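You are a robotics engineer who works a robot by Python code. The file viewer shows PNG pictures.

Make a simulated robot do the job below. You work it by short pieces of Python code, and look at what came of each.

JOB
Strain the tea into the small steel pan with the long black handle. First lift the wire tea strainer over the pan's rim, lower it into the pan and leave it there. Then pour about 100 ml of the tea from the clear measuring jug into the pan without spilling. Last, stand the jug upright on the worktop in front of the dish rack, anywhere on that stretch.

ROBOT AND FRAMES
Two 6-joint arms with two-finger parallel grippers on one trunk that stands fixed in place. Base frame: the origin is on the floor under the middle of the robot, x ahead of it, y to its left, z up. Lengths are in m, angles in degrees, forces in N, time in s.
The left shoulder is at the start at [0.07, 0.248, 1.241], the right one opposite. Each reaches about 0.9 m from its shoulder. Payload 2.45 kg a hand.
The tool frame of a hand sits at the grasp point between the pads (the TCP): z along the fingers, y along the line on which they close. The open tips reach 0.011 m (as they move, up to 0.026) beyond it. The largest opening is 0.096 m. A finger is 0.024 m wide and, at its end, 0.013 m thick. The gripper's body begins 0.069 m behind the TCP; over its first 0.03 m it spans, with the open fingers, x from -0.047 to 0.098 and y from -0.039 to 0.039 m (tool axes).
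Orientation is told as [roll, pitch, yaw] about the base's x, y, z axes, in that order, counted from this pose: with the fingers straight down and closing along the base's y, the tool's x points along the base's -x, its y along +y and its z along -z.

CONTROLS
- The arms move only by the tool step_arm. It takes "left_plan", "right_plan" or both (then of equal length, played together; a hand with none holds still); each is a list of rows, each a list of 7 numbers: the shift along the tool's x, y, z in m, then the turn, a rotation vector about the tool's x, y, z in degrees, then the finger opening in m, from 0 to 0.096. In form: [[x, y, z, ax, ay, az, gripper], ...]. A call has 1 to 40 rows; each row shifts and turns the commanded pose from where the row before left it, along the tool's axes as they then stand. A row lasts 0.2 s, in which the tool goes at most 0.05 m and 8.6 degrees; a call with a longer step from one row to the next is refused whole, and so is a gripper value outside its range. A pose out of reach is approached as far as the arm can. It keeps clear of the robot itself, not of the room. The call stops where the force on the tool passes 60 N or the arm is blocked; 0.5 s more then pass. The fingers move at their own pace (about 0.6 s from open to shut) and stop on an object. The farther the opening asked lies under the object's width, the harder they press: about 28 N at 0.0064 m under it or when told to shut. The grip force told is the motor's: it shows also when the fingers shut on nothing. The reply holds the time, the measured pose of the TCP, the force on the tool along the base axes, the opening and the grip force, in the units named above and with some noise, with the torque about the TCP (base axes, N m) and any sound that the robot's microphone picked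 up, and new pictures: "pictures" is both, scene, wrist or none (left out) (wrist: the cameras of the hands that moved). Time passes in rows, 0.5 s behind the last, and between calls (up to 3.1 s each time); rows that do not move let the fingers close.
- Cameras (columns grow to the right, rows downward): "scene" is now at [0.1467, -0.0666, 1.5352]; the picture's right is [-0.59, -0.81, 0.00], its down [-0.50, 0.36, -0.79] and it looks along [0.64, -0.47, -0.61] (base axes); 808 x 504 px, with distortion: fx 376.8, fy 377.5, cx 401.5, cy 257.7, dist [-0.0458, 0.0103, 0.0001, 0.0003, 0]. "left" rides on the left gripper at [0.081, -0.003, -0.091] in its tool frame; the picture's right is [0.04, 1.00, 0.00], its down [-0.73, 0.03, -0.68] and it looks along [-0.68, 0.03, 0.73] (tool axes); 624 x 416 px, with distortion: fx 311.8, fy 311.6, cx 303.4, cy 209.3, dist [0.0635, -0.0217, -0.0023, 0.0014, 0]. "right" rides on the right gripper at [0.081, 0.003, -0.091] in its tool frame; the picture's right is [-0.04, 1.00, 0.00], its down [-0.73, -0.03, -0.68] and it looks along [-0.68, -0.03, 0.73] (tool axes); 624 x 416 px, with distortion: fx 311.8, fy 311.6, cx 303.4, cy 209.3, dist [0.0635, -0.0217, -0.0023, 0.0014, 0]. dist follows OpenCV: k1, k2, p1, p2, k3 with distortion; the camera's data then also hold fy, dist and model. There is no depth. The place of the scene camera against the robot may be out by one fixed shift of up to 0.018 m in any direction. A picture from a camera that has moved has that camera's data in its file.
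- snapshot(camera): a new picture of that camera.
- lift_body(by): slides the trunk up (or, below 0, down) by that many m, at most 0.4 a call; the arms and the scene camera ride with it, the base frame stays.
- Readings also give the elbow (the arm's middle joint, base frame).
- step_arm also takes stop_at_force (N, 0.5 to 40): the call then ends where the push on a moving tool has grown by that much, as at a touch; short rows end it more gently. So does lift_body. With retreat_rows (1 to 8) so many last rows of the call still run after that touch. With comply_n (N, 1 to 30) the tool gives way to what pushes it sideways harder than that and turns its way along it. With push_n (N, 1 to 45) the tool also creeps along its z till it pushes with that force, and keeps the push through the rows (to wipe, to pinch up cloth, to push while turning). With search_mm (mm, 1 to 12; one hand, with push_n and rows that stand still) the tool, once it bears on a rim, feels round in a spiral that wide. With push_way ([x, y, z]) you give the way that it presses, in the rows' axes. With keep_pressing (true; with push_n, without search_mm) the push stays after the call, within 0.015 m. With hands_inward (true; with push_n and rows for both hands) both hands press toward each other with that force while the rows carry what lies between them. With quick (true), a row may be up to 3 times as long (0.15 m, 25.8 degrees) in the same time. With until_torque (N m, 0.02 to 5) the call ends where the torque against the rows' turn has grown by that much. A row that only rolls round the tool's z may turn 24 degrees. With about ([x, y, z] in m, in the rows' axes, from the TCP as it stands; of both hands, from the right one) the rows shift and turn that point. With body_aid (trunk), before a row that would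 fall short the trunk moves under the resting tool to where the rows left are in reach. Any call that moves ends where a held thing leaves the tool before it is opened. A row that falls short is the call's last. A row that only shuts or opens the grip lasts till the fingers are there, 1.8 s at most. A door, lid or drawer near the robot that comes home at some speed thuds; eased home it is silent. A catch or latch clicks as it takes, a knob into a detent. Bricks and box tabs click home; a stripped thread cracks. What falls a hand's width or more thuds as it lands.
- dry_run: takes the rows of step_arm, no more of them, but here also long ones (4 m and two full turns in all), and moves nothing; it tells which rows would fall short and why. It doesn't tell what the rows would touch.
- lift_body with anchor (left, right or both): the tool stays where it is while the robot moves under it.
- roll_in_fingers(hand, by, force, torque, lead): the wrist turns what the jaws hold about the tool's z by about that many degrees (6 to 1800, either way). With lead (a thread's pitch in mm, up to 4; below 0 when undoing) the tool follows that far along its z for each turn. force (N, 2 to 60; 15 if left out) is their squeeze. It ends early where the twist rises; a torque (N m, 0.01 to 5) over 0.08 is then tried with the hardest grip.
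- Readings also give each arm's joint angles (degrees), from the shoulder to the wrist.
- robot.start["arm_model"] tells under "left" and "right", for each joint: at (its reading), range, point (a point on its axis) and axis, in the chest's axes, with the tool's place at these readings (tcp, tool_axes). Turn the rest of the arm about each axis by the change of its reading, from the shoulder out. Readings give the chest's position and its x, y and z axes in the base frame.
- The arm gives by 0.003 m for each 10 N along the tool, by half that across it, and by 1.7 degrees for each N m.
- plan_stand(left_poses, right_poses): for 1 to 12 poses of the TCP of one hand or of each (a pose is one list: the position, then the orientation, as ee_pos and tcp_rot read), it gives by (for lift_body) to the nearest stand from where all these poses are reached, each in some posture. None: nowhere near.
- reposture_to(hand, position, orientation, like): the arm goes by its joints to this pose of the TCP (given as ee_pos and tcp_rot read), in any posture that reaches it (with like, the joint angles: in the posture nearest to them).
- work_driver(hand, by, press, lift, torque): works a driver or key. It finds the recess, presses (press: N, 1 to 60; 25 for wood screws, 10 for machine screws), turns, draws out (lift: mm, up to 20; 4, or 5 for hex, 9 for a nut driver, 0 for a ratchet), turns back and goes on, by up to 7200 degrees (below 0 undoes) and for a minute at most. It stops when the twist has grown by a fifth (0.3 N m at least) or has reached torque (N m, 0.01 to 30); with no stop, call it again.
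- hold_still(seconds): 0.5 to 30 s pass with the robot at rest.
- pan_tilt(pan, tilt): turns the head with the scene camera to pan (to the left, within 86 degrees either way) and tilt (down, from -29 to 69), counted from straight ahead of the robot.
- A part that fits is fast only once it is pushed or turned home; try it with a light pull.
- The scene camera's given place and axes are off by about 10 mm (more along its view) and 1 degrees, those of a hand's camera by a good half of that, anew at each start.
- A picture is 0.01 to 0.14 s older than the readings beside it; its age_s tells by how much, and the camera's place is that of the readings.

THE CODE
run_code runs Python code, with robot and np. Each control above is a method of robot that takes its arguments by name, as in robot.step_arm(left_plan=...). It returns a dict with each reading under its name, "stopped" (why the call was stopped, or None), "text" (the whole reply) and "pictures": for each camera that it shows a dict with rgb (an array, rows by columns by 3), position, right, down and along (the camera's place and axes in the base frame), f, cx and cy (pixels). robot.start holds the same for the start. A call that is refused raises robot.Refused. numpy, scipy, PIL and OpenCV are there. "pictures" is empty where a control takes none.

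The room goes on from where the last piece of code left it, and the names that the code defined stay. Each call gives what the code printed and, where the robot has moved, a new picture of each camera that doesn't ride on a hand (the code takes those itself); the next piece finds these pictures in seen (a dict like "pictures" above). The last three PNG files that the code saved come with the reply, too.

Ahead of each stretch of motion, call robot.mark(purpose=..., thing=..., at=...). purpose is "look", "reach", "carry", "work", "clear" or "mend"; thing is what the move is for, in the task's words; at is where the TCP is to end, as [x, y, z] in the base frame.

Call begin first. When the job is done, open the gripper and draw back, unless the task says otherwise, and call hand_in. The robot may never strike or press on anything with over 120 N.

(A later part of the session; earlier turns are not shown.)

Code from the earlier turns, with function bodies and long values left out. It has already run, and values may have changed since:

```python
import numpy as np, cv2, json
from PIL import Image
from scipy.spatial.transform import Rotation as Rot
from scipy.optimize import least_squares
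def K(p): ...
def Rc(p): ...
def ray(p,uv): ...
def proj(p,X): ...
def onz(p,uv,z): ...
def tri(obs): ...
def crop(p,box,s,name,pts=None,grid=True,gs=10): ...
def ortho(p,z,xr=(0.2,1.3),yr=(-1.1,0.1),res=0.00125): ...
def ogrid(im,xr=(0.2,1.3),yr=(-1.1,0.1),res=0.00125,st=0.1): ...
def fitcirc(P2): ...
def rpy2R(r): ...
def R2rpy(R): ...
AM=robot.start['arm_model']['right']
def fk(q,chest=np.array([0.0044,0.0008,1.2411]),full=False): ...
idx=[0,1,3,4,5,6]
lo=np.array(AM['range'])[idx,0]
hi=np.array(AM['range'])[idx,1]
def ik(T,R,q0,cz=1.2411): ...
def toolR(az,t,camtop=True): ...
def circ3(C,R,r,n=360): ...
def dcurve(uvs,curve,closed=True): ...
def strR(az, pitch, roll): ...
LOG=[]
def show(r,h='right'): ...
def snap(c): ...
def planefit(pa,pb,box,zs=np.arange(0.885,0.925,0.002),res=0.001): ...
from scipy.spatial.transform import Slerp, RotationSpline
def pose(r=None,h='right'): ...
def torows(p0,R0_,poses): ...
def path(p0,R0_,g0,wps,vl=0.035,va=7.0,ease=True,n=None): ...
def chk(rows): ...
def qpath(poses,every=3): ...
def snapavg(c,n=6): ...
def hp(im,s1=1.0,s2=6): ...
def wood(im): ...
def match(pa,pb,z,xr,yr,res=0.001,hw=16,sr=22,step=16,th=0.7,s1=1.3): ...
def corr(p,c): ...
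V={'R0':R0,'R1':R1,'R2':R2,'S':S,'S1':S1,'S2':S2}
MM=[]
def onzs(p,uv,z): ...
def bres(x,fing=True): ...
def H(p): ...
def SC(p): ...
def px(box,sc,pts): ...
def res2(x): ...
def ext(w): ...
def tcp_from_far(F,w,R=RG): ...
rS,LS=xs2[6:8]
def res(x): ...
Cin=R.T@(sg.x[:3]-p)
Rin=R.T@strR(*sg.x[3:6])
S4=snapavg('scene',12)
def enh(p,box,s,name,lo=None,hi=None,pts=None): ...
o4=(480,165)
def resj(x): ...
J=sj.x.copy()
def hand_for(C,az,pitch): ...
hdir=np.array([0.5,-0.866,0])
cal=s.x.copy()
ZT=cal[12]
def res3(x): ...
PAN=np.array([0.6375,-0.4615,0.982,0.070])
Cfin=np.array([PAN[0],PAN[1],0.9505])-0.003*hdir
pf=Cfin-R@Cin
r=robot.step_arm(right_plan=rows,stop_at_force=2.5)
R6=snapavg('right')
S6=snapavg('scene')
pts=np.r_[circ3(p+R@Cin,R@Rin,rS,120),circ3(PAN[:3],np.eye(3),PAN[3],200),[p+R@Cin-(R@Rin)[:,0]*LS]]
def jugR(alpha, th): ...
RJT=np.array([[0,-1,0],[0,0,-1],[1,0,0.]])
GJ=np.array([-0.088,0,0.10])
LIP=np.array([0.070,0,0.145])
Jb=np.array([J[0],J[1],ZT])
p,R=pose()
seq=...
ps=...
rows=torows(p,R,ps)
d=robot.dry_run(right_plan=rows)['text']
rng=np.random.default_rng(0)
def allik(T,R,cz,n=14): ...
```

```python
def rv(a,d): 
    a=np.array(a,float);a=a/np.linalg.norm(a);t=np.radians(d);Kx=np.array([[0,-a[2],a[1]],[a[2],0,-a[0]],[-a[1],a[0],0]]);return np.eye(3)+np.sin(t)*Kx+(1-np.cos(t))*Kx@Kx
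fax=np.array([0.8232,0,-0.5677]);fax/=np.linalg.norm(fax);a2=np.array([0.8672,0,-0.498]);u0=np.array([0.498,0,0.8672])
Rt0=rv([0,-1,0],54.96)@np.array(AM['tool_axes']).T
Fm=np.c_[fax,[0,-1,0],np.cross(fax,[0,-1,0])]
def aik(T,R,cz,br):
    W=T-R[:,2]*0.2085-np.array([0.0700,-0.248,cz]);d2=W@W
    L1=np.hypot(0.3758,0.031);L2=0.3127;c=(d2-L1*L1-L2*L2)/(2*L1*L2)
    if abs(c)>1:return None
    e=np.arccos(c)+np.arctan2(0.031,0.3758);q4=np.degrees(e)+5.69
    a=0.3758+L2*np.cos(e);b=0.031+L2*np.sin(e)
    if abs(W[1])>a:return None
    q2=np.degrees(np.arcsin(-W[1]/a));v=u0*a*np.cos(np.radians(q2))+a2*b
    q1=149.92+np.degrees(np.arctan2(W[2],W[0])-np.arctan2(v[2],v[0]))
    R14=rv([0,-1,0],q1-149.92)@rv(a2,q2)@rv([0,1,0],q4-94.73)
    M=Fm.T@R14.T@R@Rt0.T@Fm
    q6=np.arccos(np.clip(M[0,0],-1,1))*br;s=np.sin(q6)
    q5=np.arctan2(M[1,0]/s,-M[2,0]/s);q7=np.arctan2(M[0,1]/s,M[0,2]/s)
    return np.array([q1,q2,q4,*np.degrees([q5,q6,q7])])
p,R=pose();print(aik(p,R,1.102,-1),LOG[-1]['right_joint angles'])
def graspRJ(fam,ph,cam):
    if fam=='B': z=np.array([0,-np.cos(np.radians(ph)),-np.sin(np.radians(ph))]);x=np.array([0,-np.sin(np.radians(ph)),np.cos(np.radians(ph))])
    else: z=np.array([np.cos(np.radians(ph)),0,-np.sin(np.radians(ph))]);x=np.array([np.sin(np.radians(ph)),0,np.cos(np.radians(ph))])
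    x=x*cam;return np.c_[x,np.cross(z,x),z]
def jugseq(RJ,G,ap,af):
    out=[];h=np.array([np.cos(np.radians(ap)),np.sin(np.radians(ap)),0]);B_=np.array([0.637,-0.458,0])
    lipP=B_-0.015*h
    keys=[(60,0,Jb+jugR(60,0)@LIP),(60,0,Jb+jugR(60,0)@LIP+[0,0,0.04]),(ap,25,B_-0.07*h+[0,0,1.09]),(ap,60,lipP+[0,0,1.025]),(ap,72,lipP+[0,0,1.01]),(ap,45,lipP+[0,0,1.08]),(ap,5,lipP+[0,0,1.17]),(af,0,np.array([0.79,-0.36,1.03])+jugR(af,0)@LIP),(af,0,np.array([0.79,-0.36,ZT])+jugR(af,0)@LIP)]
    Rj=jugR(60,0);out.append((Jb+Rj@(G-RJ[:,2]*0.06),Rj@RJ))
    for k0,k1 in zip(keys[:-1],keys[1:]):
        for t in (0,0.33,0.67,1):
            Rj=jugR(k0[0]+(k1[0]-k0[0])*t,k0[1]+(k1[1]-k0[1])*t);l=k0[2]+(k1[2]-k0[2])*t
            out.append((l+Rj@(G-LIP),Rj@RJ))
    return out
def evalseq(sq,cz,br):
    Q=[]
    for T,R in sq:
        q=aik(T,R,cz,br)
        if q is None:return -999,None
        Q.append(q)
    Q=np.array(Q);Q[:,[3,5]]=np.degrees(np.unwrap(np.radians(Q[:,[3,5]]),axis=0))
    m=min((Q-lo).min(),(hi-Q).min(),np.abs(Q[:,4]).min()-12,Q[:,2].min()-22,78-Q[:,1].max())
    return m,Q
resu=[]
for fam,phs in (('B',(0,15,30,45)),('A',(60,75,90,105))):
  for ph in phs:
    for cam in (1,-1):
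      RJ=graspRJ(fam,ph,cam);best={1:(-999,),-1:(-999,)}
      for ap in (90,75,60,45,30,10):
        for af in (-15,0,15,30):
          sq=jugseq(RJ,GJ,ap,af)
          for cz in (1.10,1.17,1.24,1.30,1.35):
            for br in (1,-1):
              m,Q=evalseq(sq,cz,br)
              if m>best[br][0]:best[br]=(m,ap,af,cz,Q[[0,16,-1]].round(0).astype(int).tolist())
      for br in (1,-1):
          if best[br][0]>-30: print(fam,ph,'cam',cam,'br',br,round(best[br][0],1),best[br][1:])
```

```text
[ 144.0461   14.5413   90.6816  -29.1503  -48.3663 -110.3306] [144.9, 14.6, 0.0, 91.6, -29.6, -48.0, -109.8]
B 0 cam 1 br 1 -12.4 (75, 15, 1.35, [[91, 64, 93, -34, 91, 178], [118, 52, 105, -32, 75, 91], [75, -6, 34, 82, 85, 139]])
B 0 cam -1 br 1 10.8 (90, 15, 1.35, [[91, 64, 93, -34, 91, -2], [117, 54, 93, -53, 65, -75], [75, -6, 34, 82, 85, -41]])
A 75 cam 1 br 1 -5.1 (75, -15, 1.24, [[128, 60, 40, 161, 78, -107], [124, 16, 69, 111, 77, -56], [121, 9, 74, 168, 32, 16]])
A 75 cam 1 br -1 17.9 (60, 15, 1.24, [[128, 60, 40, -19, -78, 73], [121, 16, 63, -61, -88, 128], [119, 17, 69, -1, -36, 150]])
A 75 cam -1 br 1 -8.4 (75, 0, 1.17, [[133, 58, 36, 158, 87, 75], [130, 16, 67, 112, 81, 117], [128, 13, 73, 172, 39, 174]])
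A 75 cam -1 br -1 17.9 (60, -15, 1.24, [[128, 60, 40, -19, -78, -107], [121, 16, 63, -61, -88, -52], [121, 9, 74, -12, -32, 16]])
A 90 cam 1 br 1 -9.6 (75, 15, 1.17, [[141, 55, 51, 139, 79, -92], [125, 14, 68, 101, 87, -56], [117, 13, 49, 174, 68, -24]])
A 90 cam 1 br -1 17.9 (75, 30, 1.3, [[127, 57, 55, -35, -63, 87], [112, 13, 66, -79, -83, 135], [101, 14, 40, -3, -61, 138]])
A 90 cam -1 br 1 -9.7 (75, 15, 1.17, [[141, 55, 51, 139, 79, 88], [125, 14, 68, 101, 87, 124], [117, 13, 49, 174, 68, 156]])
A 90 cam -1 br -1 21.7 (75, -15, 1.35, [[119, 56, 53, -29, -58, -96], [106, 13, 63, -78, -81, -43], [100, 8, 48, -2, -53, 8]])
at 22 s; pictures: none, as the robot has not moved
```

```python
GJ=np.array([-0.088,0,0.108])
for ph in (70,78,86):
  for cz in (1.20,1.24,1.28):
    for af in (-10,10):
        m,Q=evalseq(jugseq(graspRJ('A',ph,-1),GJ,60,af),cz,-1);print(ph,cz,af,round(m,1),None if Q is None else (Q.min(0).round(0),Q.max(0).round(0)))
robot.mark(purpose='clear',thing='wire tea strainer',at=[0.598,-0.388,1.155])
r=robot.step_arm(right_plan=[[0,0,0,0,0,0,0.045]]);show(r)
R7=snap('right')
assert r['right_gripper_width']>0.04
r=robot.lift_body(by=0.14);show(r)
R8=snapavg('right');S8=snapavg('scene')
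Image.fromarray(np.vstack([R7['rgb'],R8['rgb']])).save('a.png')
crop(S8,(350,220,470,335),8,'b.png')
```

```text
70 1.2 -10 8.4 (array([ 126.,   10.,   30.,  -58.,  -89., -110.]), array([150.,  60.,  84., -12., -28.,  12.]))
70 1.2 10 8.4 (array([ 126.,   16.,   30.,  -58.,  -89., -110.]), array([146.,  60.,  76.,  -3., -31., -20.]))
70 1.24 -10 11.1 (array([ 120.,   10.,   33.,  -57.,  -86., -112.]), array([147.,  60.,  86.,  -8., -24.,  12.]))
70 1.24 10 11.1 (array([ 120.,   16.,   33.,  -57.,  -86., -112.]), array([143.,  60.,  78.,  -1., -27., -21.]))
70 1.28 -10 8.7 (array([ 112.,   10.,   34.,  -57.,  -83., -116.]), array([144.,  61.,  88.,  -1., -21.,  12.]))
70 1.28 10 11.7 (array([ 112.,   16.,   34.,  -57.,  -83., -116.]), array([140.,  61.,  80.,   2., -24., -21.]))
78 1.2 -10 18.6 (array([ 123.,   10.,   41.,  -62.,  -93., -103.]), array([146.,  59.,  77.,  -8., -42.,   7.]))
78 1.2 10 18.6 (array([ 123.,   14.,   41.,  -62.,  -93., -103.]), array([144.,  59.,  69.,  -5., -44., -19.]))
78 1.24 -10 18.4 (array([ 119.,   10.,   44.,  -62.,  -90., -105.]), array([144.,  60.,  80.,  -9., -38.,   7.]))
78 1.24 10 18.4 (array([ 119.,   15.,   44.,  -62.,  -90., -105.]), array([142.,  60.,  72.,  -4., -40., -19.]))
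78 1.28 -10 18.0 (array([ 116.,   10.,   44.,  -62.,  -88., -108.]), array([140.,  60.,  81.,  -8., -34.,   7.]))
78 1.28 10 18.0 (array([ 115.,   15.,   44.,  -62.,  -88., -108.]), array([139.,  60.,  74.,  -2., -37., -19.]))
86 1.2 -10 18.2 (array([120.,   9.,  49., -67., -97., -95.]), array([143.,  58.,  69.,  -6., -56.,   5.]))
86 1.2 10 18.2 (array([119.,  13.,  49., -67., -97., -95.]), array([143.,  58.,  68.,  -6., -57., -19.]))
86 1.24 -10 19.8 (array([116.,   9.,  51., -67., -95., -97.]), array([141.,  58.,  72.,  -6., -52.,   5.]))
86 1.24 10 19.8 (array([115.,  13.,  51., -67., -95., -97.]), array([141.,  58.,  70.,  -5., -54., -19.]))
86 1.28 -10 19.6 (array([112.,  10.,  52., -66., -93., -99.]), array([138.,  58.,  74.,  -5., -49.,   5.]))
86 1.28 10 19.6 (array([111.,  13.,  52., -66., -93., -99.]), array([138.,  58.,  71.,  -4., -50., -19.]))
t 22.6 stopped None
  ee_pos [0.5985, -0.388, 1.0151];  tcp_rot [0.0, 12.4, 119.8];  contact_force [-0.5, 0.2, -1.3];  moment [0.01, 0.05, 0.03];  gripper_width 0.0446;  grasp_force 0.1;  joint angles [144.8, 14.5, 0.0, 91.4, -29.5, -48.1, -110.0];  elbow [0.3054, -0.3443, 1.3815];
  | right joints allow a turn about the tool's z of: [280.0, -60.0]
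  | trunk travel left (down, up): [-0.586, 0.254]
  | chest position: [0.0035, -0.0002, 1.1021]
  | head pan, tilt: [-36.2, 37.7]
t 25.0 stopped None
  ee_pos [0.5992, -0.3871, 1.1545];  tcp_rot [0.0, 12.4, 119.8];  contact_force [0.6, -0.6, 0.3];  moment [0.02, 0.0, -0.01];  gripper_width 0.0446;  grasp_force 0.1;  joint angles [145.1, 14.5, 0.0, 91.6, -29.4, -48.3, -110.0];  elbow [0.304, -0.3424, 1.516];
  | trunk travel left (down, up): [-0.726, 0.114]
  | chest position: [0.0046, -0.0019, 1.2398]
  | head pan, tilt: [-36.2, 37.7]
at 25 s; pictures: scene, a.png, b.png
```

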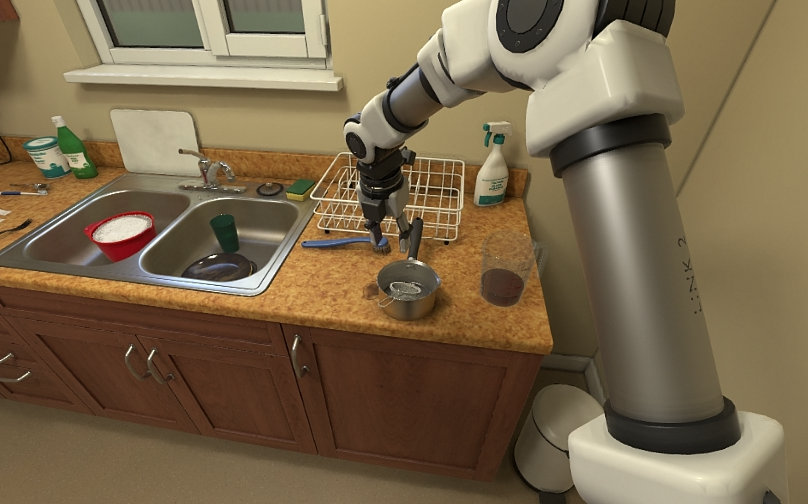

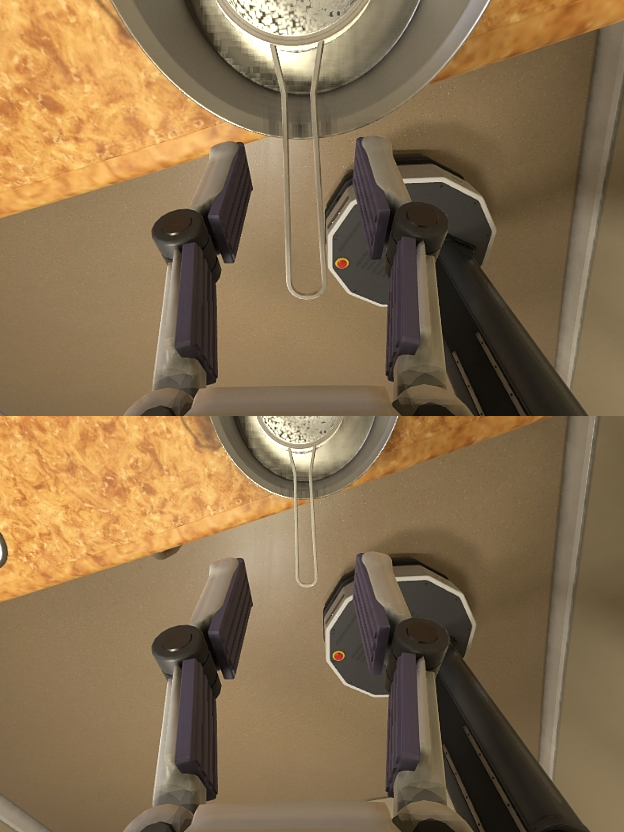

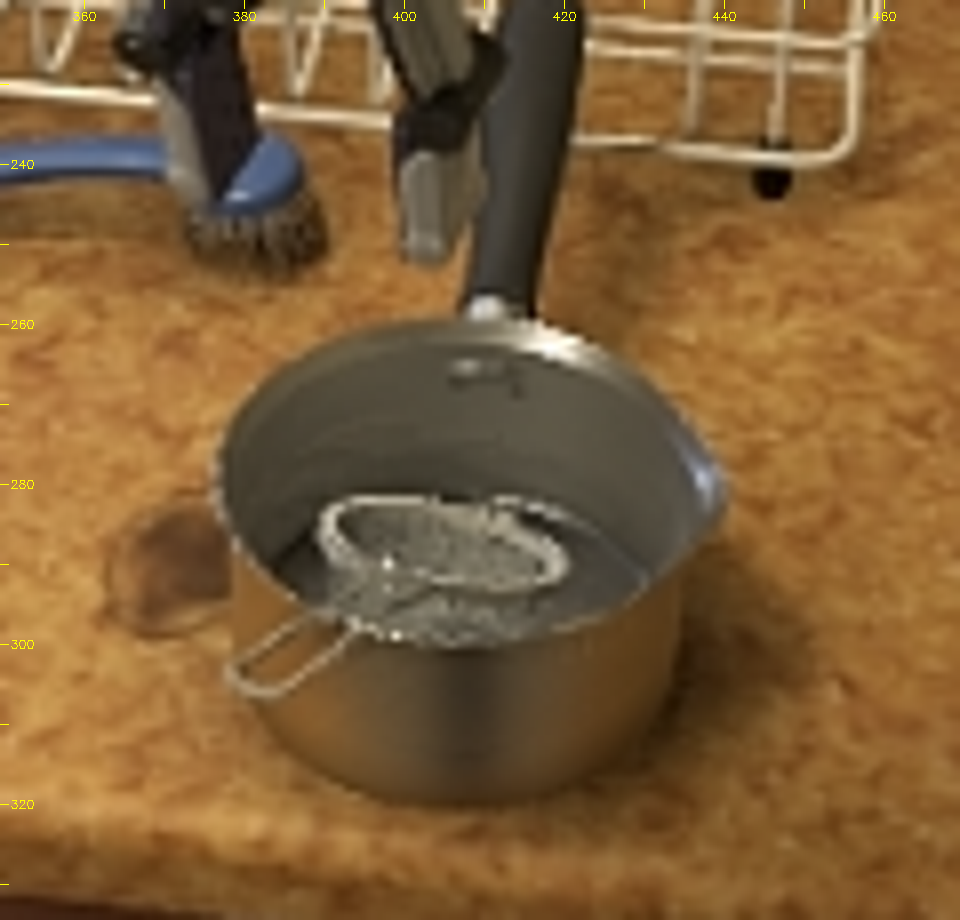

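```python
sj=least_squares(resj,[0.53,-0.66,0.05,0.945,0.05,1.05,0.06],loss='soft_l1',x_scale=0.01);print(sj.x);J=sj.x.copy();Jb=np.array([J[0],J[1],ZT])
RJ=graspRJ('A',80,-1);Rg=jugR(60,0)@RJ;G=Jb+jugR(60,0)@GJ
pre=G-Rg[:,2]*0.085;print(G,pre)
p,R=pose()
ps=path(p,R,0.045,[((p+pre)/2+[0,-0.03,0.018],Slerp([0,1],Rot.from_matrix([R,Rg]))(0.58).as_matrix(),0.045),(pre,Rg,0.045)],vl=0.035,va=7)
rows=torows(p,R,ps);chk(rows)
for a,b,g in ps: print(a.round(3),'jug dist %.3f'%np.linalg.norm(a[:2]-J[:2]),aik(a,b,1.24,-1).round(0))
d=robot.dry_run(right_plan=rows)['text'];print(d)
if 'every row is in reach' in d:
    robot.mark(purpose='reach',thing='clear measuring jug',at=G.round(3).tolist())
    r=robot.step_arm(right_plan=rows);show(r)
    R9=snapavg('right',10);S9=snapavg('scene',10);Image.fromarray(R9['rgb']).resize((1248,832),Image.LANCZOS).save('a.png')
    crop(S9,(460,170,600,320),6,'b.png')
```

```text
[ 0.5253 -0.6587  0.049   0.95    0.05    1.0576  0.0591]
[ 0.4813 -0.735   1.0198] [ 0.474  -0.7477  1.1035]
rows 15 max shift 0.033 turn 5.4
[ 0.598 -0.392  1.154] jug dist 0.276 [ 144.   15.   90.  -29.  -49. -110.]
[ 0.594 -0.408  1.154] jug dist 0.260 [ 144.   18.   90.  -31.  -50. -109.]
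[ 0.587 -0.435  1.154] jug dist 0.232 [ 145.   22.   89.  -33.  -52. -106.]
[ 0.578 -0.466  1.153] jug dist 0.200 [ 146.   27.   87.  -35.  -54. -104.]
[ 0.569 -0.498  1.152] jug dist 0.167 [ 146.   32.   85.  -36.  -57. -102.]
[ 0.56  -0.528  1.151] jug dist 0.135 [ 147.   37.   82.  -38.  -60. -100.]
[ 0.55  -0.559  1.149] jug dist 0.103 [147.  41.  79. -39. -63. -99.]
[ 0.54  -0.589  1.148] jug dist 0.071 [147.  45.  75. -39. -65. -98.]
[ 0.529 -0.619  1.145] jug dist 0.040 [147.  48.  71. -39. -68. -97.]
[ 0.518 -0.648  1.139] jug dist 0.013 [146.  51.  67. -39. -71. -97.]
[ 0.506 -0.677  1.13 ] jug dist 0.027 [145.  54.  62. -38. -73. -97.]
[ 0.493 -0.705  1.12 ] jug dist 0.057 [142.  56.  56. -35. -75. -98.]
[ 0.483 -0.729  1.111] jug dist 0.082 [ 139.   58.   50.  -32.  -77. -100.]
[ 0.476 -0.743  1.105] jug dist 0.098 [ 136.   59.   46.  -30.  -78. -101.]
[ 0.474 -0.748  1.104] jug dist 0.103 [ 135.   59.   44.  -29.  -79. -101.]
every row is in reach
t 28.6 stopped None
  ee_pos [0.4742, -0.7477, 1.1062];  tcp_rot [0.0, -9.9, 59.9];  contact_force [0.1, 0.1, -0.3];  moment [-0.01, 0.01, 0.03];  gripper_width 0.0446;  grasp_force 0.1;  joint angles [138.5, 59.8, 0.0, 47.0, -31.5, -77.9, -99.4];  elbow [0.2205, -0.5718, 1.3594];
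  | right joints allow a turn about the tool's z of: [270.0, -70.0]
  | trunk travel left (down, up): [-0.726, 0.114]
  | chest position: [0.0046, -0.0019, 1.238]
  | head pan, tilt: [-36.2, 37.7]
at 29 s; pictures: scene, a.png, b.png
```

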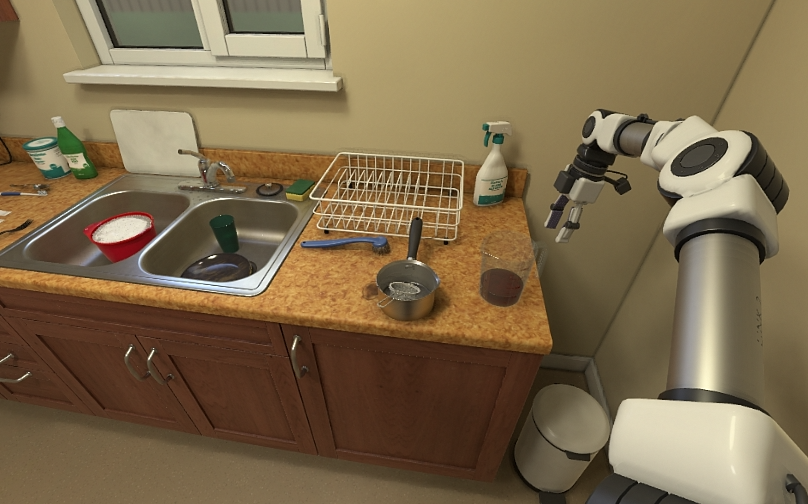

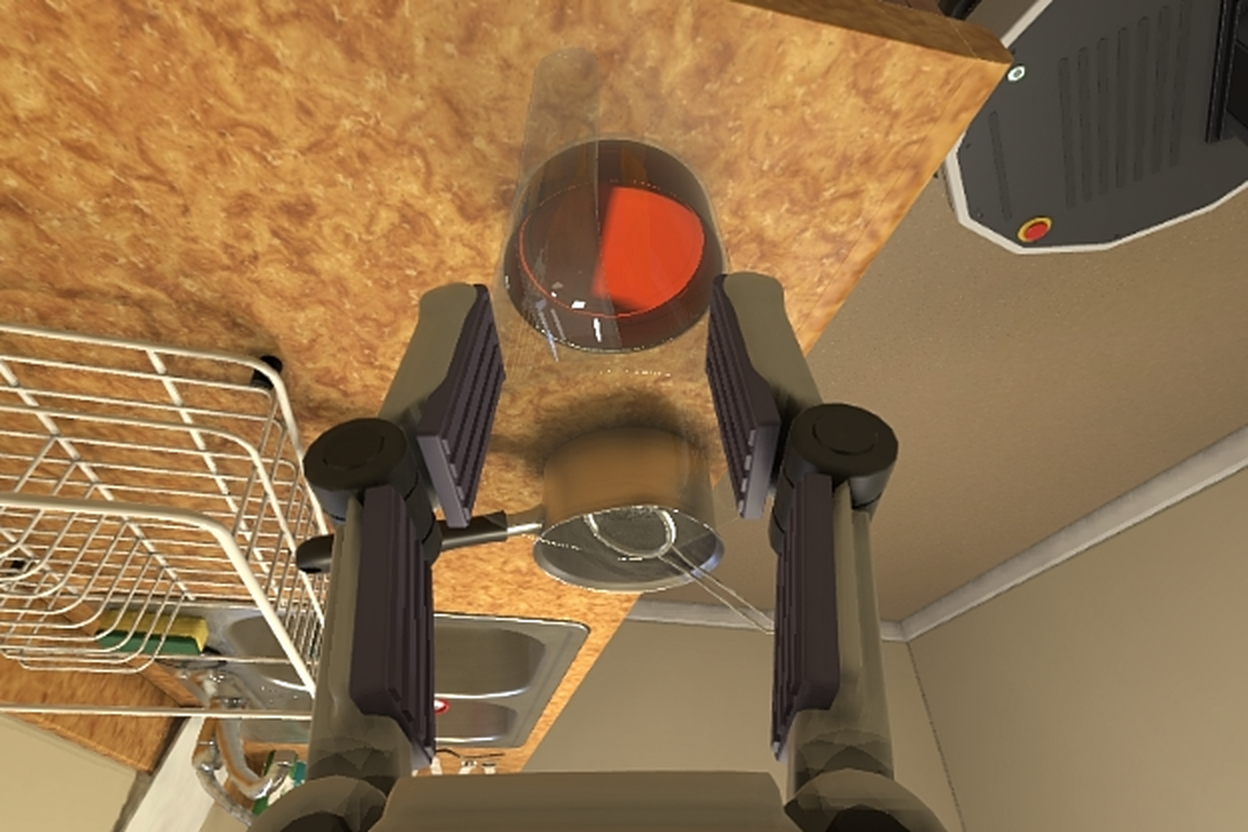

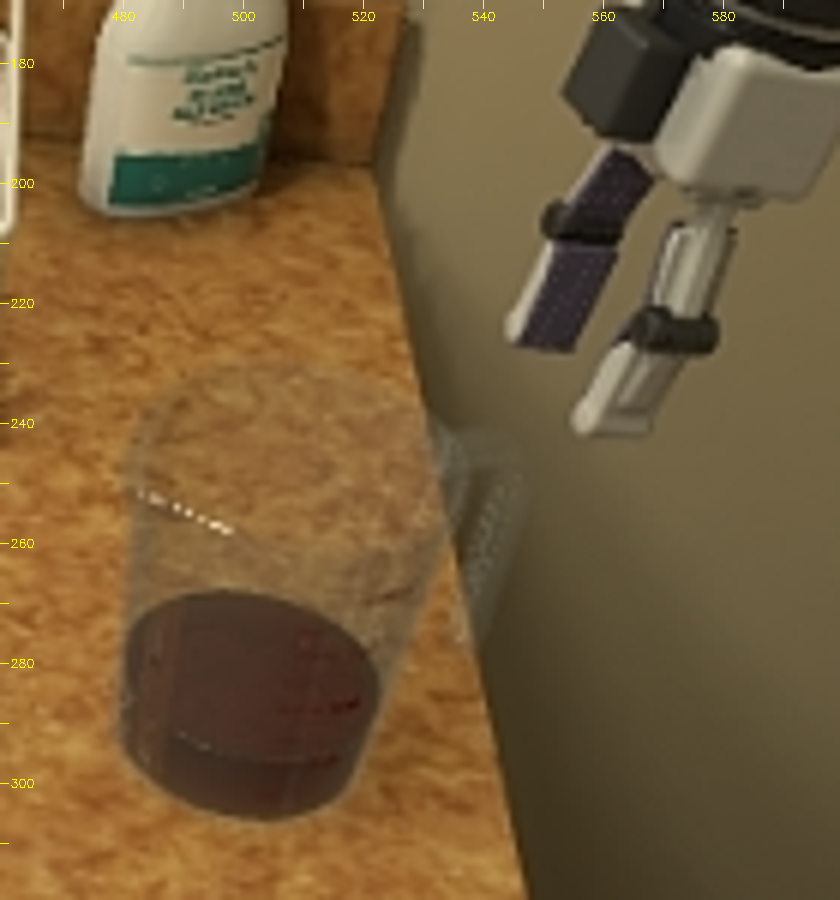

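```python
R9=snapavg('right',24);S9=snapavg('scene',24)
def ratio(p,lo=0.15,hi=0.75):
    b=p['rgb'].astype('f4');rat=b[...,2]/(b[...,0]+1);g=np.clip((rat-lo)/(hi-lo),0,1)*255;return np.dstack([g]*3).astype('u1')
crop(R9,(220,10,400,310),4,'a.png')
crop(ratio(R9),(220,10,400,310),4,'b.png')
enh(S9,(470,220,565,315),10,'c.png')
```

```text
at 29 s; pictures: a.png, b.png, c.png
```

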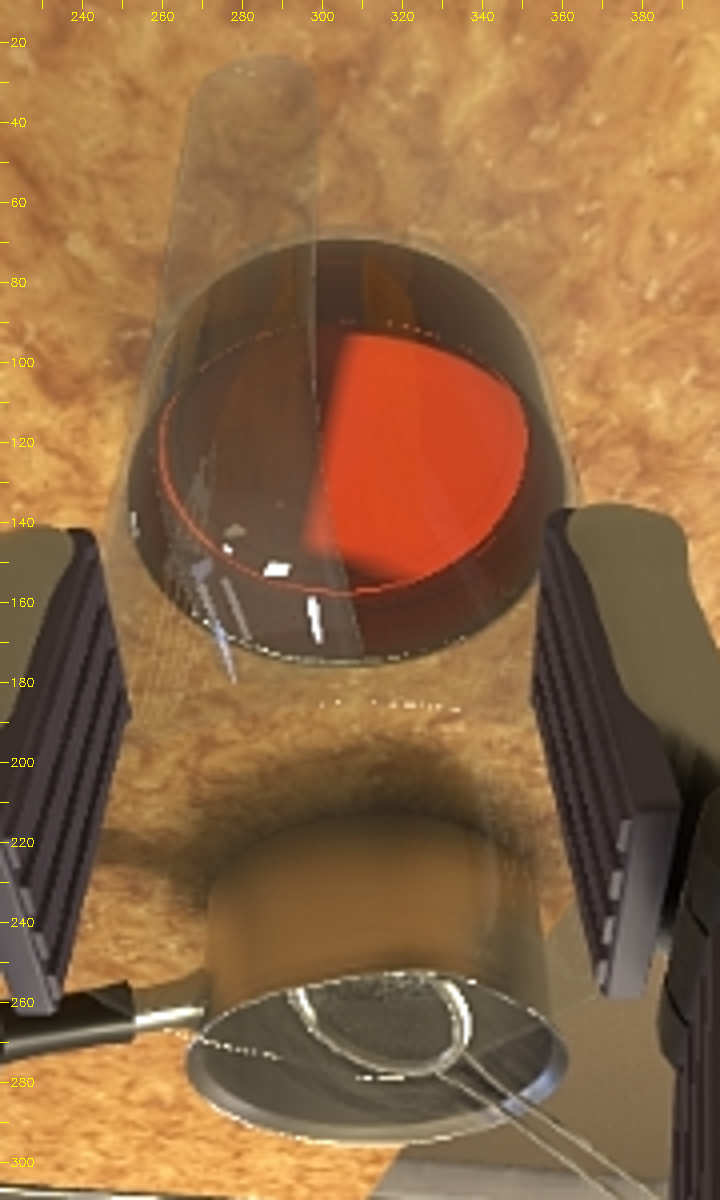

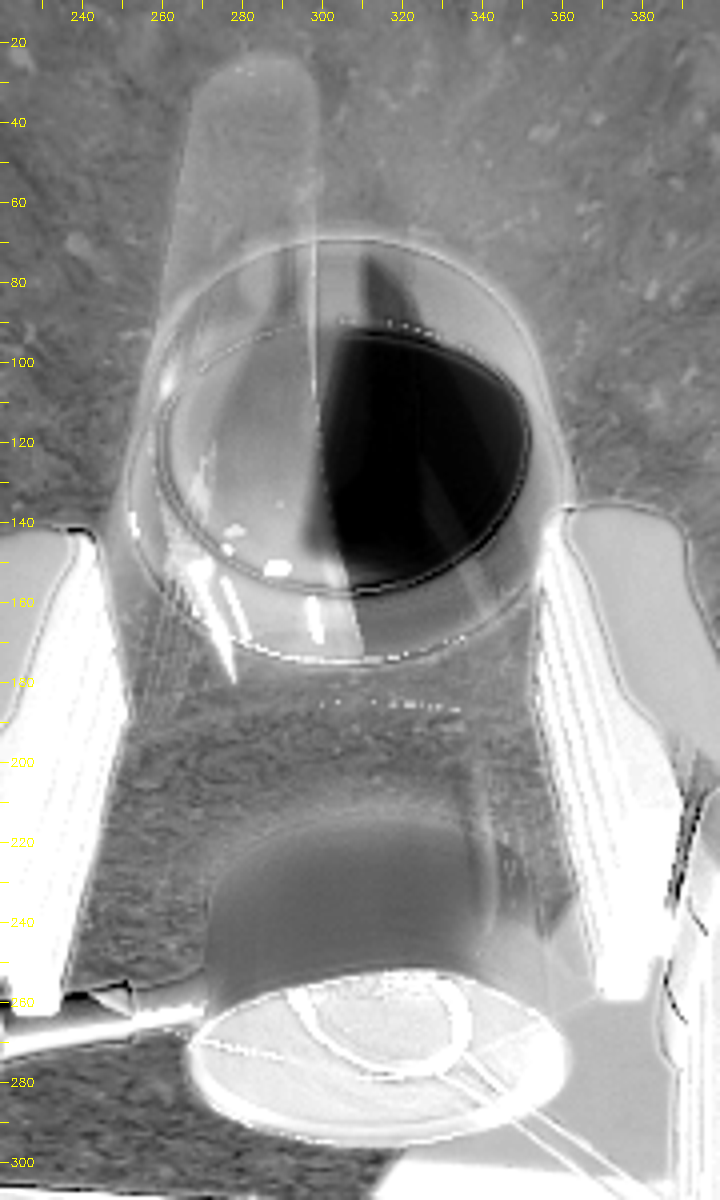

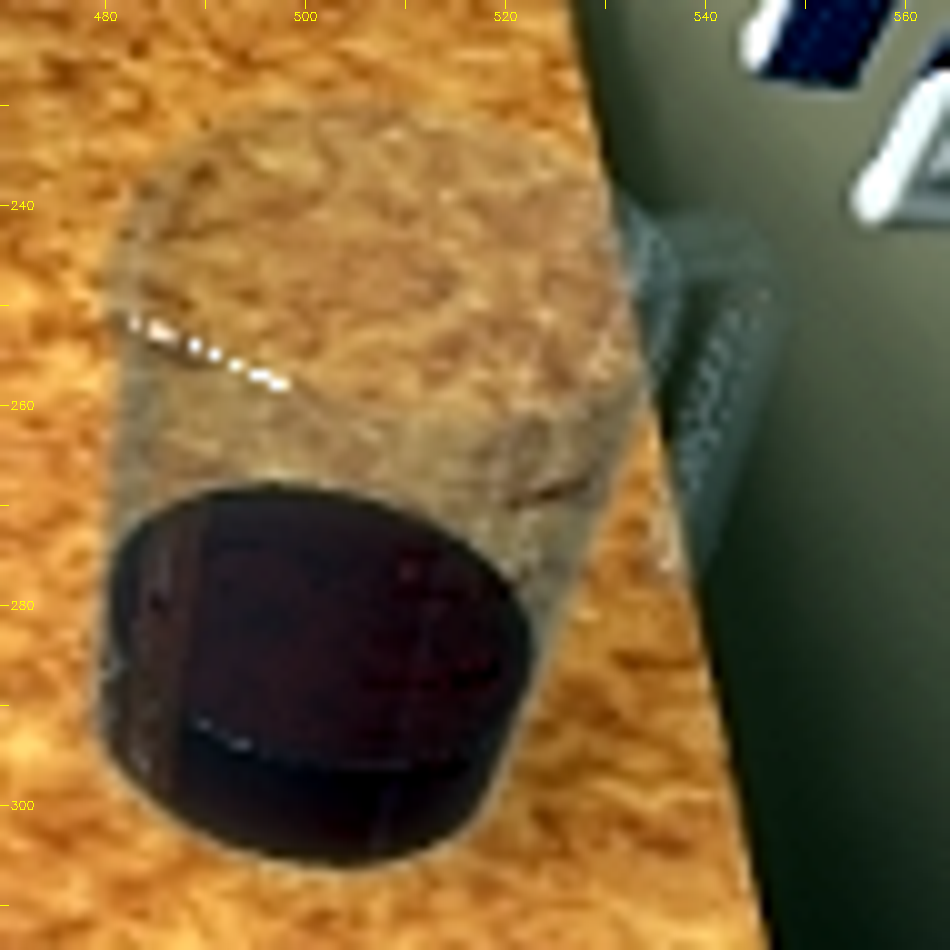

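```python
V['R9']=R9;V['S9']=S9
for a,b in [('S9','R9'),('S1','R9'),('S9','R2'),('S9','R0')]:
    m=match(V[a],V[b],0.912,(0.35,1.0),(-0.95,-0.2),s1=2.0,th=0.68);print(a,b,len(m))
    m=[x for x in m if not(b=='R9' and 235<x[1][0]<370 and x[1][1]<300)]
    if m: MM.append((a,b,np.array([x[0] for x in m]),np.array([x[1] for x in m])))
s=least_squares(bres,cal,args=(True,),loss='soft_l1',x_scale=np.r_[np.ones(12),0.001,1,1,1]);print(s.x.round(4),s.cost)
cal=s.x.copy();CH=cal[:6];CS=cal[6:12];ZT=cal[12]
for a,b,ua,ub in MM:
    f=lambda k:(H if k[0]=='R' else SC)(V[k]);d=(onzs(f(a),ua,ZT)-onzs(f(b),ub,ZT))[:,:2]*1000;print(a,b,np.median(d,0).round(1),end='; ')
o9=(220,10)
liq9=px(o9,4,[(128,510),(140,570),(180,615),(240,648),(330,663),(410,655),(480,630),(535,585),(564,505),(545,430),(500,377),(430,335),(350,320),(270,332),(200,370),(150,430)])
bot9=px(o9,4,[(200,300),(260,256),(340,238),(420,253),(480,290),(515,335)])
botin9=px(o9,4,[(160,450),(175,515),(230,568),(330,594),(410,580),(480,540),(520,480),(528,435)])
rim9=px(o9,4,[(323,704),(375,703),(415,705),(458,710)])
def resj2(x):
    cx,cy,rb,zl,rl,zt,rt,zb,rbi=x;I=np.eye(3);o=list(resj(x[:7]))
    c=H(R9)
    o+=list(dcurve(liq9,proj(c,circ3(np.array([cx,cy,zl]),I,rl))))
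    o+=list(dcurve(bot9+botin9,proj(c,circ3(np.array([cx,cy,zb]),I,rbi))))
    o+=list(dcurve(rim9,proj(c,circ3(np.array([cx,cy,zt]),I,rt-0.001)))*0.5)
    return np.array(o)
sj=least_squares(resj2,[*J[:7],0.915,0.047],loss='soft_l1',x_scale=0.01);print('\n',sj.x,sj.fun[-34:].round(1))
print('liq only',[fitcirc([onz(H(R9),u,z) for u in liq9]) for z in (0.946,0.95,0.954)])
print('bot only',[fitcirc([onz(H(R9),u,z) for u in bot9+botin9]) for z in (0.912,0.915,0.918)])
J=sj.x.copy();Jb=np.array([J[0],J[1],ZT])
print('handle end',tri([(H(R9),(284,23.5)),(SC(S9),(537,278)),(SC(S4),(552,232.7))]))
print('spout',tri([(H(R9),(314.5,279)),(SC(S9),(479.5,249.5)),(SC(S4),(490.3,191))]))
def onplane(cam,uv,P0,n):
    o,d=ray(cam,uv);return o+d*((P0-o)@n)/(d@n)
for al in (62,65,68):
    Rj=jugR(al,0);print('al',al)
    for nm,uvs in (('L',[(267.5,35),(264,57),(261,80),(260,140)]),('R',[(299,38),(298.5,60),(298,85),(298,107),(302,143)])):
        print(' ',nm,[(Rj.T@(onplane(H(R9),u,Jb-Rj[:,0]*0.089,Rj[:,0])-Jb)).round(4)[1:].tolist() for u in uvs])
    print('  R top',[(Rj.T@(onz(H(R9),u,1.046)-Jb)).round(4)[:2].tolist() for u in [(305,155),(310,172)]])
    print('  spout',Rj.T@(onz(H(R9),(314.5,279),J[5])-Jb))
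```

```text
S9 R9 170
S1 R9 91
S9 R2 68
S9 R0 106
[  0.1634   0.5389  -0.0413   3.6119   0.6679   6.1547   0.3608  -0.6099   0.0557   4.312   -3.2639  -9.3319   0.9124  11.5906   8.2236 -33.8049] 98.65736053769484
R0 R1 [1.4 0.6]; R0 R2 [0.5 0.1]; R1 R2 [-0.8 -0.6]; S R2 [0.3 0.1]; S R0 [-0.2 -0.1]; S S1 [ 0.4 -0.3]; R2 R3 [-0.2  0.5]; R0 R3 [0.1 0.5]; R2 R5 [-0.4 -0.1]; R0 R5 [-0.   0.1]; S9 R9 [ 0.1 -0.4]; S1 R9 [-0.4 -0.1]; S9 R2 [0.3 0. ]; S9 R0 [-0.1 -0.1]; 
 [ 0.5264 -0.6584  0.0493  0.95    0.05    1.0576  0.059   0.9201  0.0491] [-0.3  1.5  0.9  0.  -1.2 -1.1  0.2  1.2  0.8 -0.2 -0.6  0.2  0.6  0.2 -0.8 -1.6 -0.7  1.   1.7  0.9 -0.2 -1.4 -3.5  0.6  2.2  1.8  0.7 -0.2 -2.1 -3.8 -0.3
 -0.2 -0.   0.2]
liq only [(array([ 0.5281, -0.6556]), np.float64(0.0508), np.float64(0.001)), (array([ 0.5263, -0.6584]), np.float64(0.0499), np.float64(0.001)), (array([ 0.5244, -0.6613]), np.float64(0.0491), np.float64(0.001))]
bot only [(array([ 0.5306, -0.6534]), np.float64(0.0507), np.float64(0.0019)), (array([ 0.5294, -0.6553]), np.float64(0.0501), np.float64(0.0019)), (array([ 0.5282, -0.6572]), np.float64(0.0496), np.float64(0.0019))]
handle end (array([ 0.488 , -0.7461,  0.9404]), [0.0004104395554508618, 0.0015878621029234534, 0.0017069836125199235])
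spout (array([ 0.5566, -0.5949,  1.0567]), [0.0010074213434668516, 0.0020313991452230225, 0.0011069754814004272])
al 62
  L [[-0.02, 0.029], [-0.0204, 0.0591], [-0.0202, 0.086], [-0.0164, 0.141]]
  R [[0.0026, 0.0375], [0.0025, 0.0664], [0.0025, 0.0944], [0.0027, 0.1157], [0.005, 0.1453]]
  R top [[-0.0701, 0.0051], [-0.0561, 0.007]]
  spout [0.07   0.0023 0.1452]
al 65
  L [[-0.0157, 0.0268], [-0.0161, 0.0571], [-0.0159, 0.0844], [-0.0119, 0.1401]]
  R [[0.0073, 0.0381], [0.0072, 0.0669], [0.0072, 0.0949], [0.0074, 0.1161], [0.0098, 0.1458]]
  R top [[-0.0697, 0.0087], [-0.0557, 0.0099]]
  spout [ 0.07   -0.0014  0.1452]
al 68
  L [[-0.0114, 0.0252], [-0.0117, 0.0557], [-0.0116, 0.0831], [-0.0075, 0.1395]]
  R [[0.0121, 0.0392], [0.012, 0.0679], [0.012, 0.0957], [0.0122, 0.1169], [0.0145, 0.1465]]
  R top [[-0.0692, 0.0124], [-0.0551, 0.0128]]
  spout [ 0.0698 -0.005   0.1452]
at 29 s; pictures: none, as the robot has not moved
```

```python
al=67;Rj=jugR(al,0)
def sect(cam,uv,lat): return (Rj.T@(onplane(cam,uv,Jb+Rj[:,1]*lat,Rj[:,1])-Jb))[[0,2]].round(4).tolist()
print('cam in jug frame',Rj.T@(SC(S4)['position']-Jb),Rj.T@(SC(S9)['position']-Jb))
out4=px(o4,10,[(760,218),(820,235),(860,268),(877,305),(860,370),(820,480),(780,590),(745,665),(720,678)])
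in4=px(o4,10,[(760,287),(800,290),(780,355),(735,485),(705,570)])
o10=(470,220)
out9=px(o10,10,[(690,215),(745,228),(780,275),(790,315),(760,405),(725,505),(700,570),(672,582)])
in9=px(o10,10,[(690,278),(725,283),(705,340),(668,430),(648,510)])
for lat in (-0.008,0,0.008):
    print('lat',lat)
    print(' out4',[sect(SC(S4),u,lat) for u in out4]);print(' out9',[sect(SC(S9),u,lat) for u in out9])
    print(' in4',[sect(SC(S4),u,lat) for u in in4]);print(' in9',[sect(SC(S9),u,lat) for u in in9])
crop(R9,(235,90,345,200),9,'a.png')
```

```text
cam in jug frame [0.3943 0.5866 0.4923] [0.3904 0.5865 0.63  ]
lat -0.008
 out4 [[-0.0781, 0.1372], [-0.0938, 0.1317], [-0.106, 0.1227], [-0.1131, 0.1132], [-0.1139, 0.0975], [-0.1124, 0.0704], [-0.1109, 0.0423], [-0.1078, 0.0227], [-0.1022, 0.02]]
 out9 [[-0.077, 0.1372], [-0.0927, 0.131], [-0.106, 0.1155], [-0.1122, 0.1028], [-0.1116, 0.076], [-0.1105, 0.0452], [-0.1091, 0.0245], [-0.102, 0.0221]]
 in4 [[-0.0829, 0.1208], [-0.0929, 0.119], [-0.0927, 0.1036], [-0.091, 0.072], [-0.0898, 0.0504]]
 in9 [[-0.0818, 0.1187], [-0.0917, 0.1156], [-0.0908, 0.0992], [-0.0879, 0.0728], [-0.0889, 0.0478]]
lat 0
 out4 [[-0.0717, 0.142], [-0.0872, 0.1365], [-0.0993, 0.1277], [-0.1063, 0.1183], [-0.1071, 0.1028], [-0.1056, 0.0761], [-0.1041, 0.0483], [-0.1011, 0.029], [-0.0956, 0.0264]]
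 out9 [[-0.0707, 0.1438], [-0.0862, 0.1377], [-0.0993, 0.1224], [-0.1054, 0.1099], [-0.1048, 0.0835], [-0.1037, 0.053], [-0.1023, 0.0327], [-0.0953, 0.0302]]
 in4 [[-0.0764, 0.1258], [-0.0863, 0.124], [-0.0861, 0.1089], [-0.0845, 0.0776], [-0.0833, 0.0564]]
 in9 [[-0.0755, 0.1255], [-0.0852, 0.1225], [-0.0843, 0.1063], [-0.0814, 0.0803], [-0.0824, 0.0556]]
lat 0.008
 out4 [[-0.0654, 0.1468], [-0.0806, 0.1414], [-0.0926, 0.1326], [-0.0994, 0.1234], [-0.1002, 0.1081], [-0.0988, 0.0818], [-0.0973, 0.0544], [-0.0943, 0.0353], [-0.0889, 0.0327]]
 out9 [[-0.0645, 0.1505], [-0.0797, 0.1445], [-0.0926, 0.1293], [-0.0986, 0.117], [-0.0981, 0.0909], [-0.097, 0.0609], [-0.0956, 0.0408], [-0.0887, 0.0384]]
 in4 [[-0.07, 0.1308], [-0.0797, 0.1291], [-0.0796, 0.1141], [-0.078, 0.0833], [-0.0768, 0.0623]]
 in9 [[-0.0691, 0.1324], [-0.0787, 0.1294], [-0.0778, 0.1134], [-0.075, 0.0878], [-0.076, 0.0634]]
at 29 s; pictures: a.png
```

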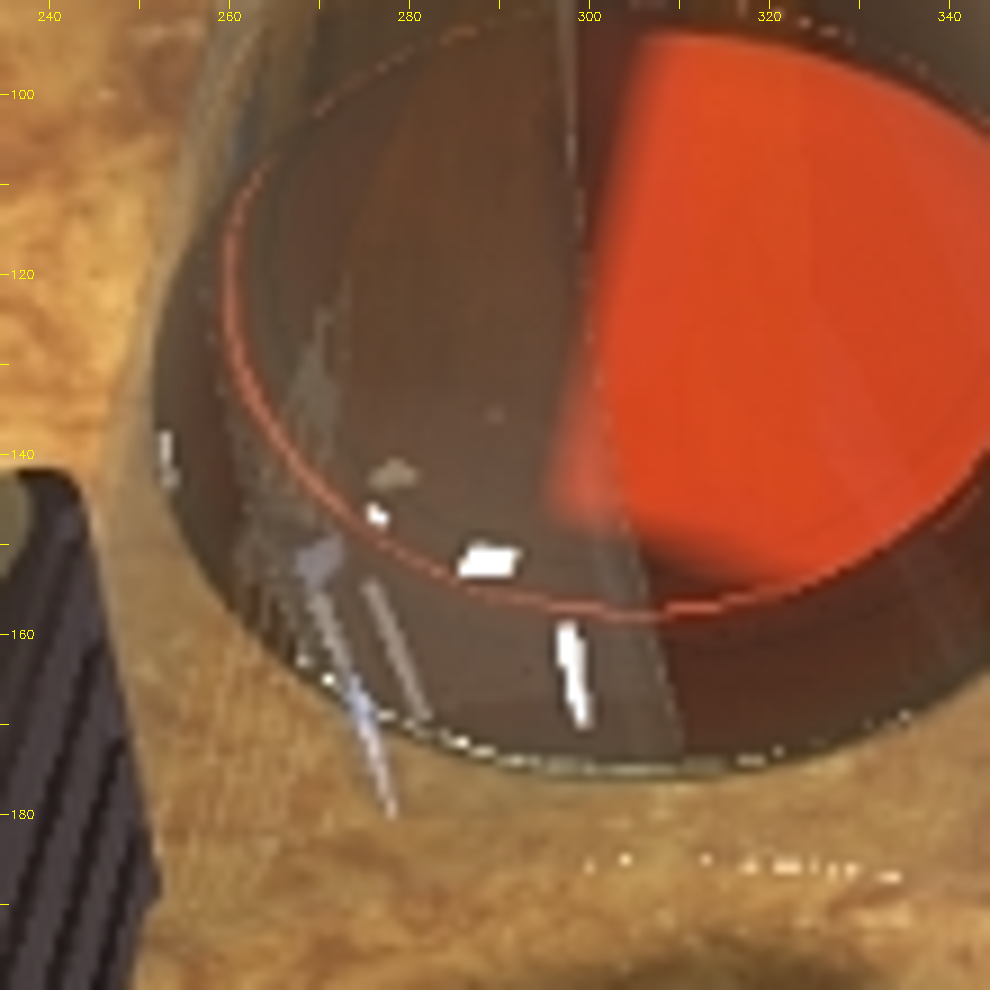

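```python
for al in (65,67,69):
    Rj=jugR(al,0);f=lambda u:(Rj.T@(onplane(H(R9),u,Jb-Rj[:,0]*0.095,Rj[:,0])-Jb)).round(4)[1:].tolist()
    print(al,[f(u) for u in [(267.5,35),(264,57),(261,80),(258,115)]],[f(u) for u in [(299,38),(298.5,60),(298,85),(298.5,107)]])
AL=66.5;Rj=jugR(AL,0)
f=lambda u:(Rj.T@(onplane(H(R9),u,Jb-Rj[:,0]*0.095,Rj[:,0])-Jb))[1]
lat=(f((261,80))+f((298,85)))/2;print('lat',lat)
RJ=graspRJ('A',76,-1);GJ=np.array([-0.096,lat,0.110]);Rg=Rj@RJ;G=Jb+Rj@GJ;print(G)
p,R=pose()
ps=path(p,R,0.045,[(G-Rg[:,2]*0.066,Rg,0.045),(G,Rg,0.045)],vl=0.014,va=3.5)
rows=torows(p,R,ps);chk(rows)
for a,b,g in ps: print((Rj.T@(a+b[:,2]*0.024-Jb)).round(3),aik(a,b,1.24,-1).round(0))
d=robot.dry_run(right_plan=rows)['text'];print(d)
if 'every row is in reach' in d:
    robot.mark(purpose='reach',thing='clear measuring jug',at=G.round(3).tolist())
    r=robot.step_arm(right_plan=rows);show(r)
    R10=snapavg('right',16);S10=snapavg('scene',10);Image.fromarray(R10['rgb']).resize((1248,832),Image.LANCZOS).save('a.png')
    crop(S10,(460,190,600,320),7,'b.png')
    crop(ratio(R10),(150,0,470,416),3,'c.png')
```

```text
65 [[-0.0134, 0.0408], [-0.0137, 0.0693], [-0.0135, 0.095], [-0.0125, 0.1276]] [[0.0083, 0.0514], [0.0083, 0.0785], [0.0082, 0.1049], [0.0087, 0.1249]]
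67 [[-0.0102, 0.0399], [-0.0105, 0.0685], [-0.0104, 0.0942], [-0.0094, 0.1271]] [[0.0117, 0.0522], [0.0116, 0.0792], [0.0116, 0.1054], [0.0121, 0.1254]]
69 [[-0.007, 0.0391], [-0.0074, 0.0678], [-0.0072, 0.0937], [-0.0062, 0.1267]] [[0.0151, 0.0532], [0.0151, 0.0801], [0.015, 0.1062], [0.0155, 0.1261]]
lat -0.00021023333307150158
[ 0.4883 -0.7465  1.0224]
rows 10 max shift 0.014 turn 3.0
[-0.1    0.01   0.169] [ 134.   59.   42.  -27.  -79. -103.]
[-0.103  0.006  0.163] [ 128.   58.   37.  -21.  -82. -108.]
[-0.106  0.001  0.156] [ 120.   57.   29.  -14.  -86. -115.]
[-0.106 -0.001  0.147] [ 115.   56.   24.   -9.  -88. -118.]
[-0.105 -0.002  0.137] [ 114.   56.   24.   -8.  -87. -118.]
[-0.103 -0.003  0.126] [ 113.   56.   24.   -7.  -86. -118.]
[-0.101 -0.004  0.114] [ 112.   56.   26.   -7.  -84. -118.]
[-0.096 -0.003  0.101] [ 113.   57.   30.   -7.  -81. -118.]
[-0.092 -0.001  0.09 ] [ 114.   57.   33.   -8.  -78. -117.]
[-0.09  -0.     0.087] [ 115.   57.   34.   -9.  -77. -117.]
every row is in reach
t 31.9 stopped None
  ee_pos [0.488, -0.7474, 1.0207];  tcp_rot [0.1, -14.2, 66.6];  contact_force [-0.4, 0.6, -0.1];  moment [-0.03, 0.02, -0.01];  gripper_width 0.0446;  grasp_force 0.0;  joint angles [117.7, 57.8, 0.0, 37.4, -11.1, -75.8, -116.3];  elbow [0.26, -0.5654, 1.3041];
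  | right joints allow a turn about the tool's z of: [290.0, -50.0]
  | trunk travel left (down, up): [-0.726, 0.114]
  | chest position: [0.0047, -0.002, 1.238]
  | head pan, tilt: [-36.2, 37.7]
at 32 s; pictures: scene, a.png, b.png, c.png
```

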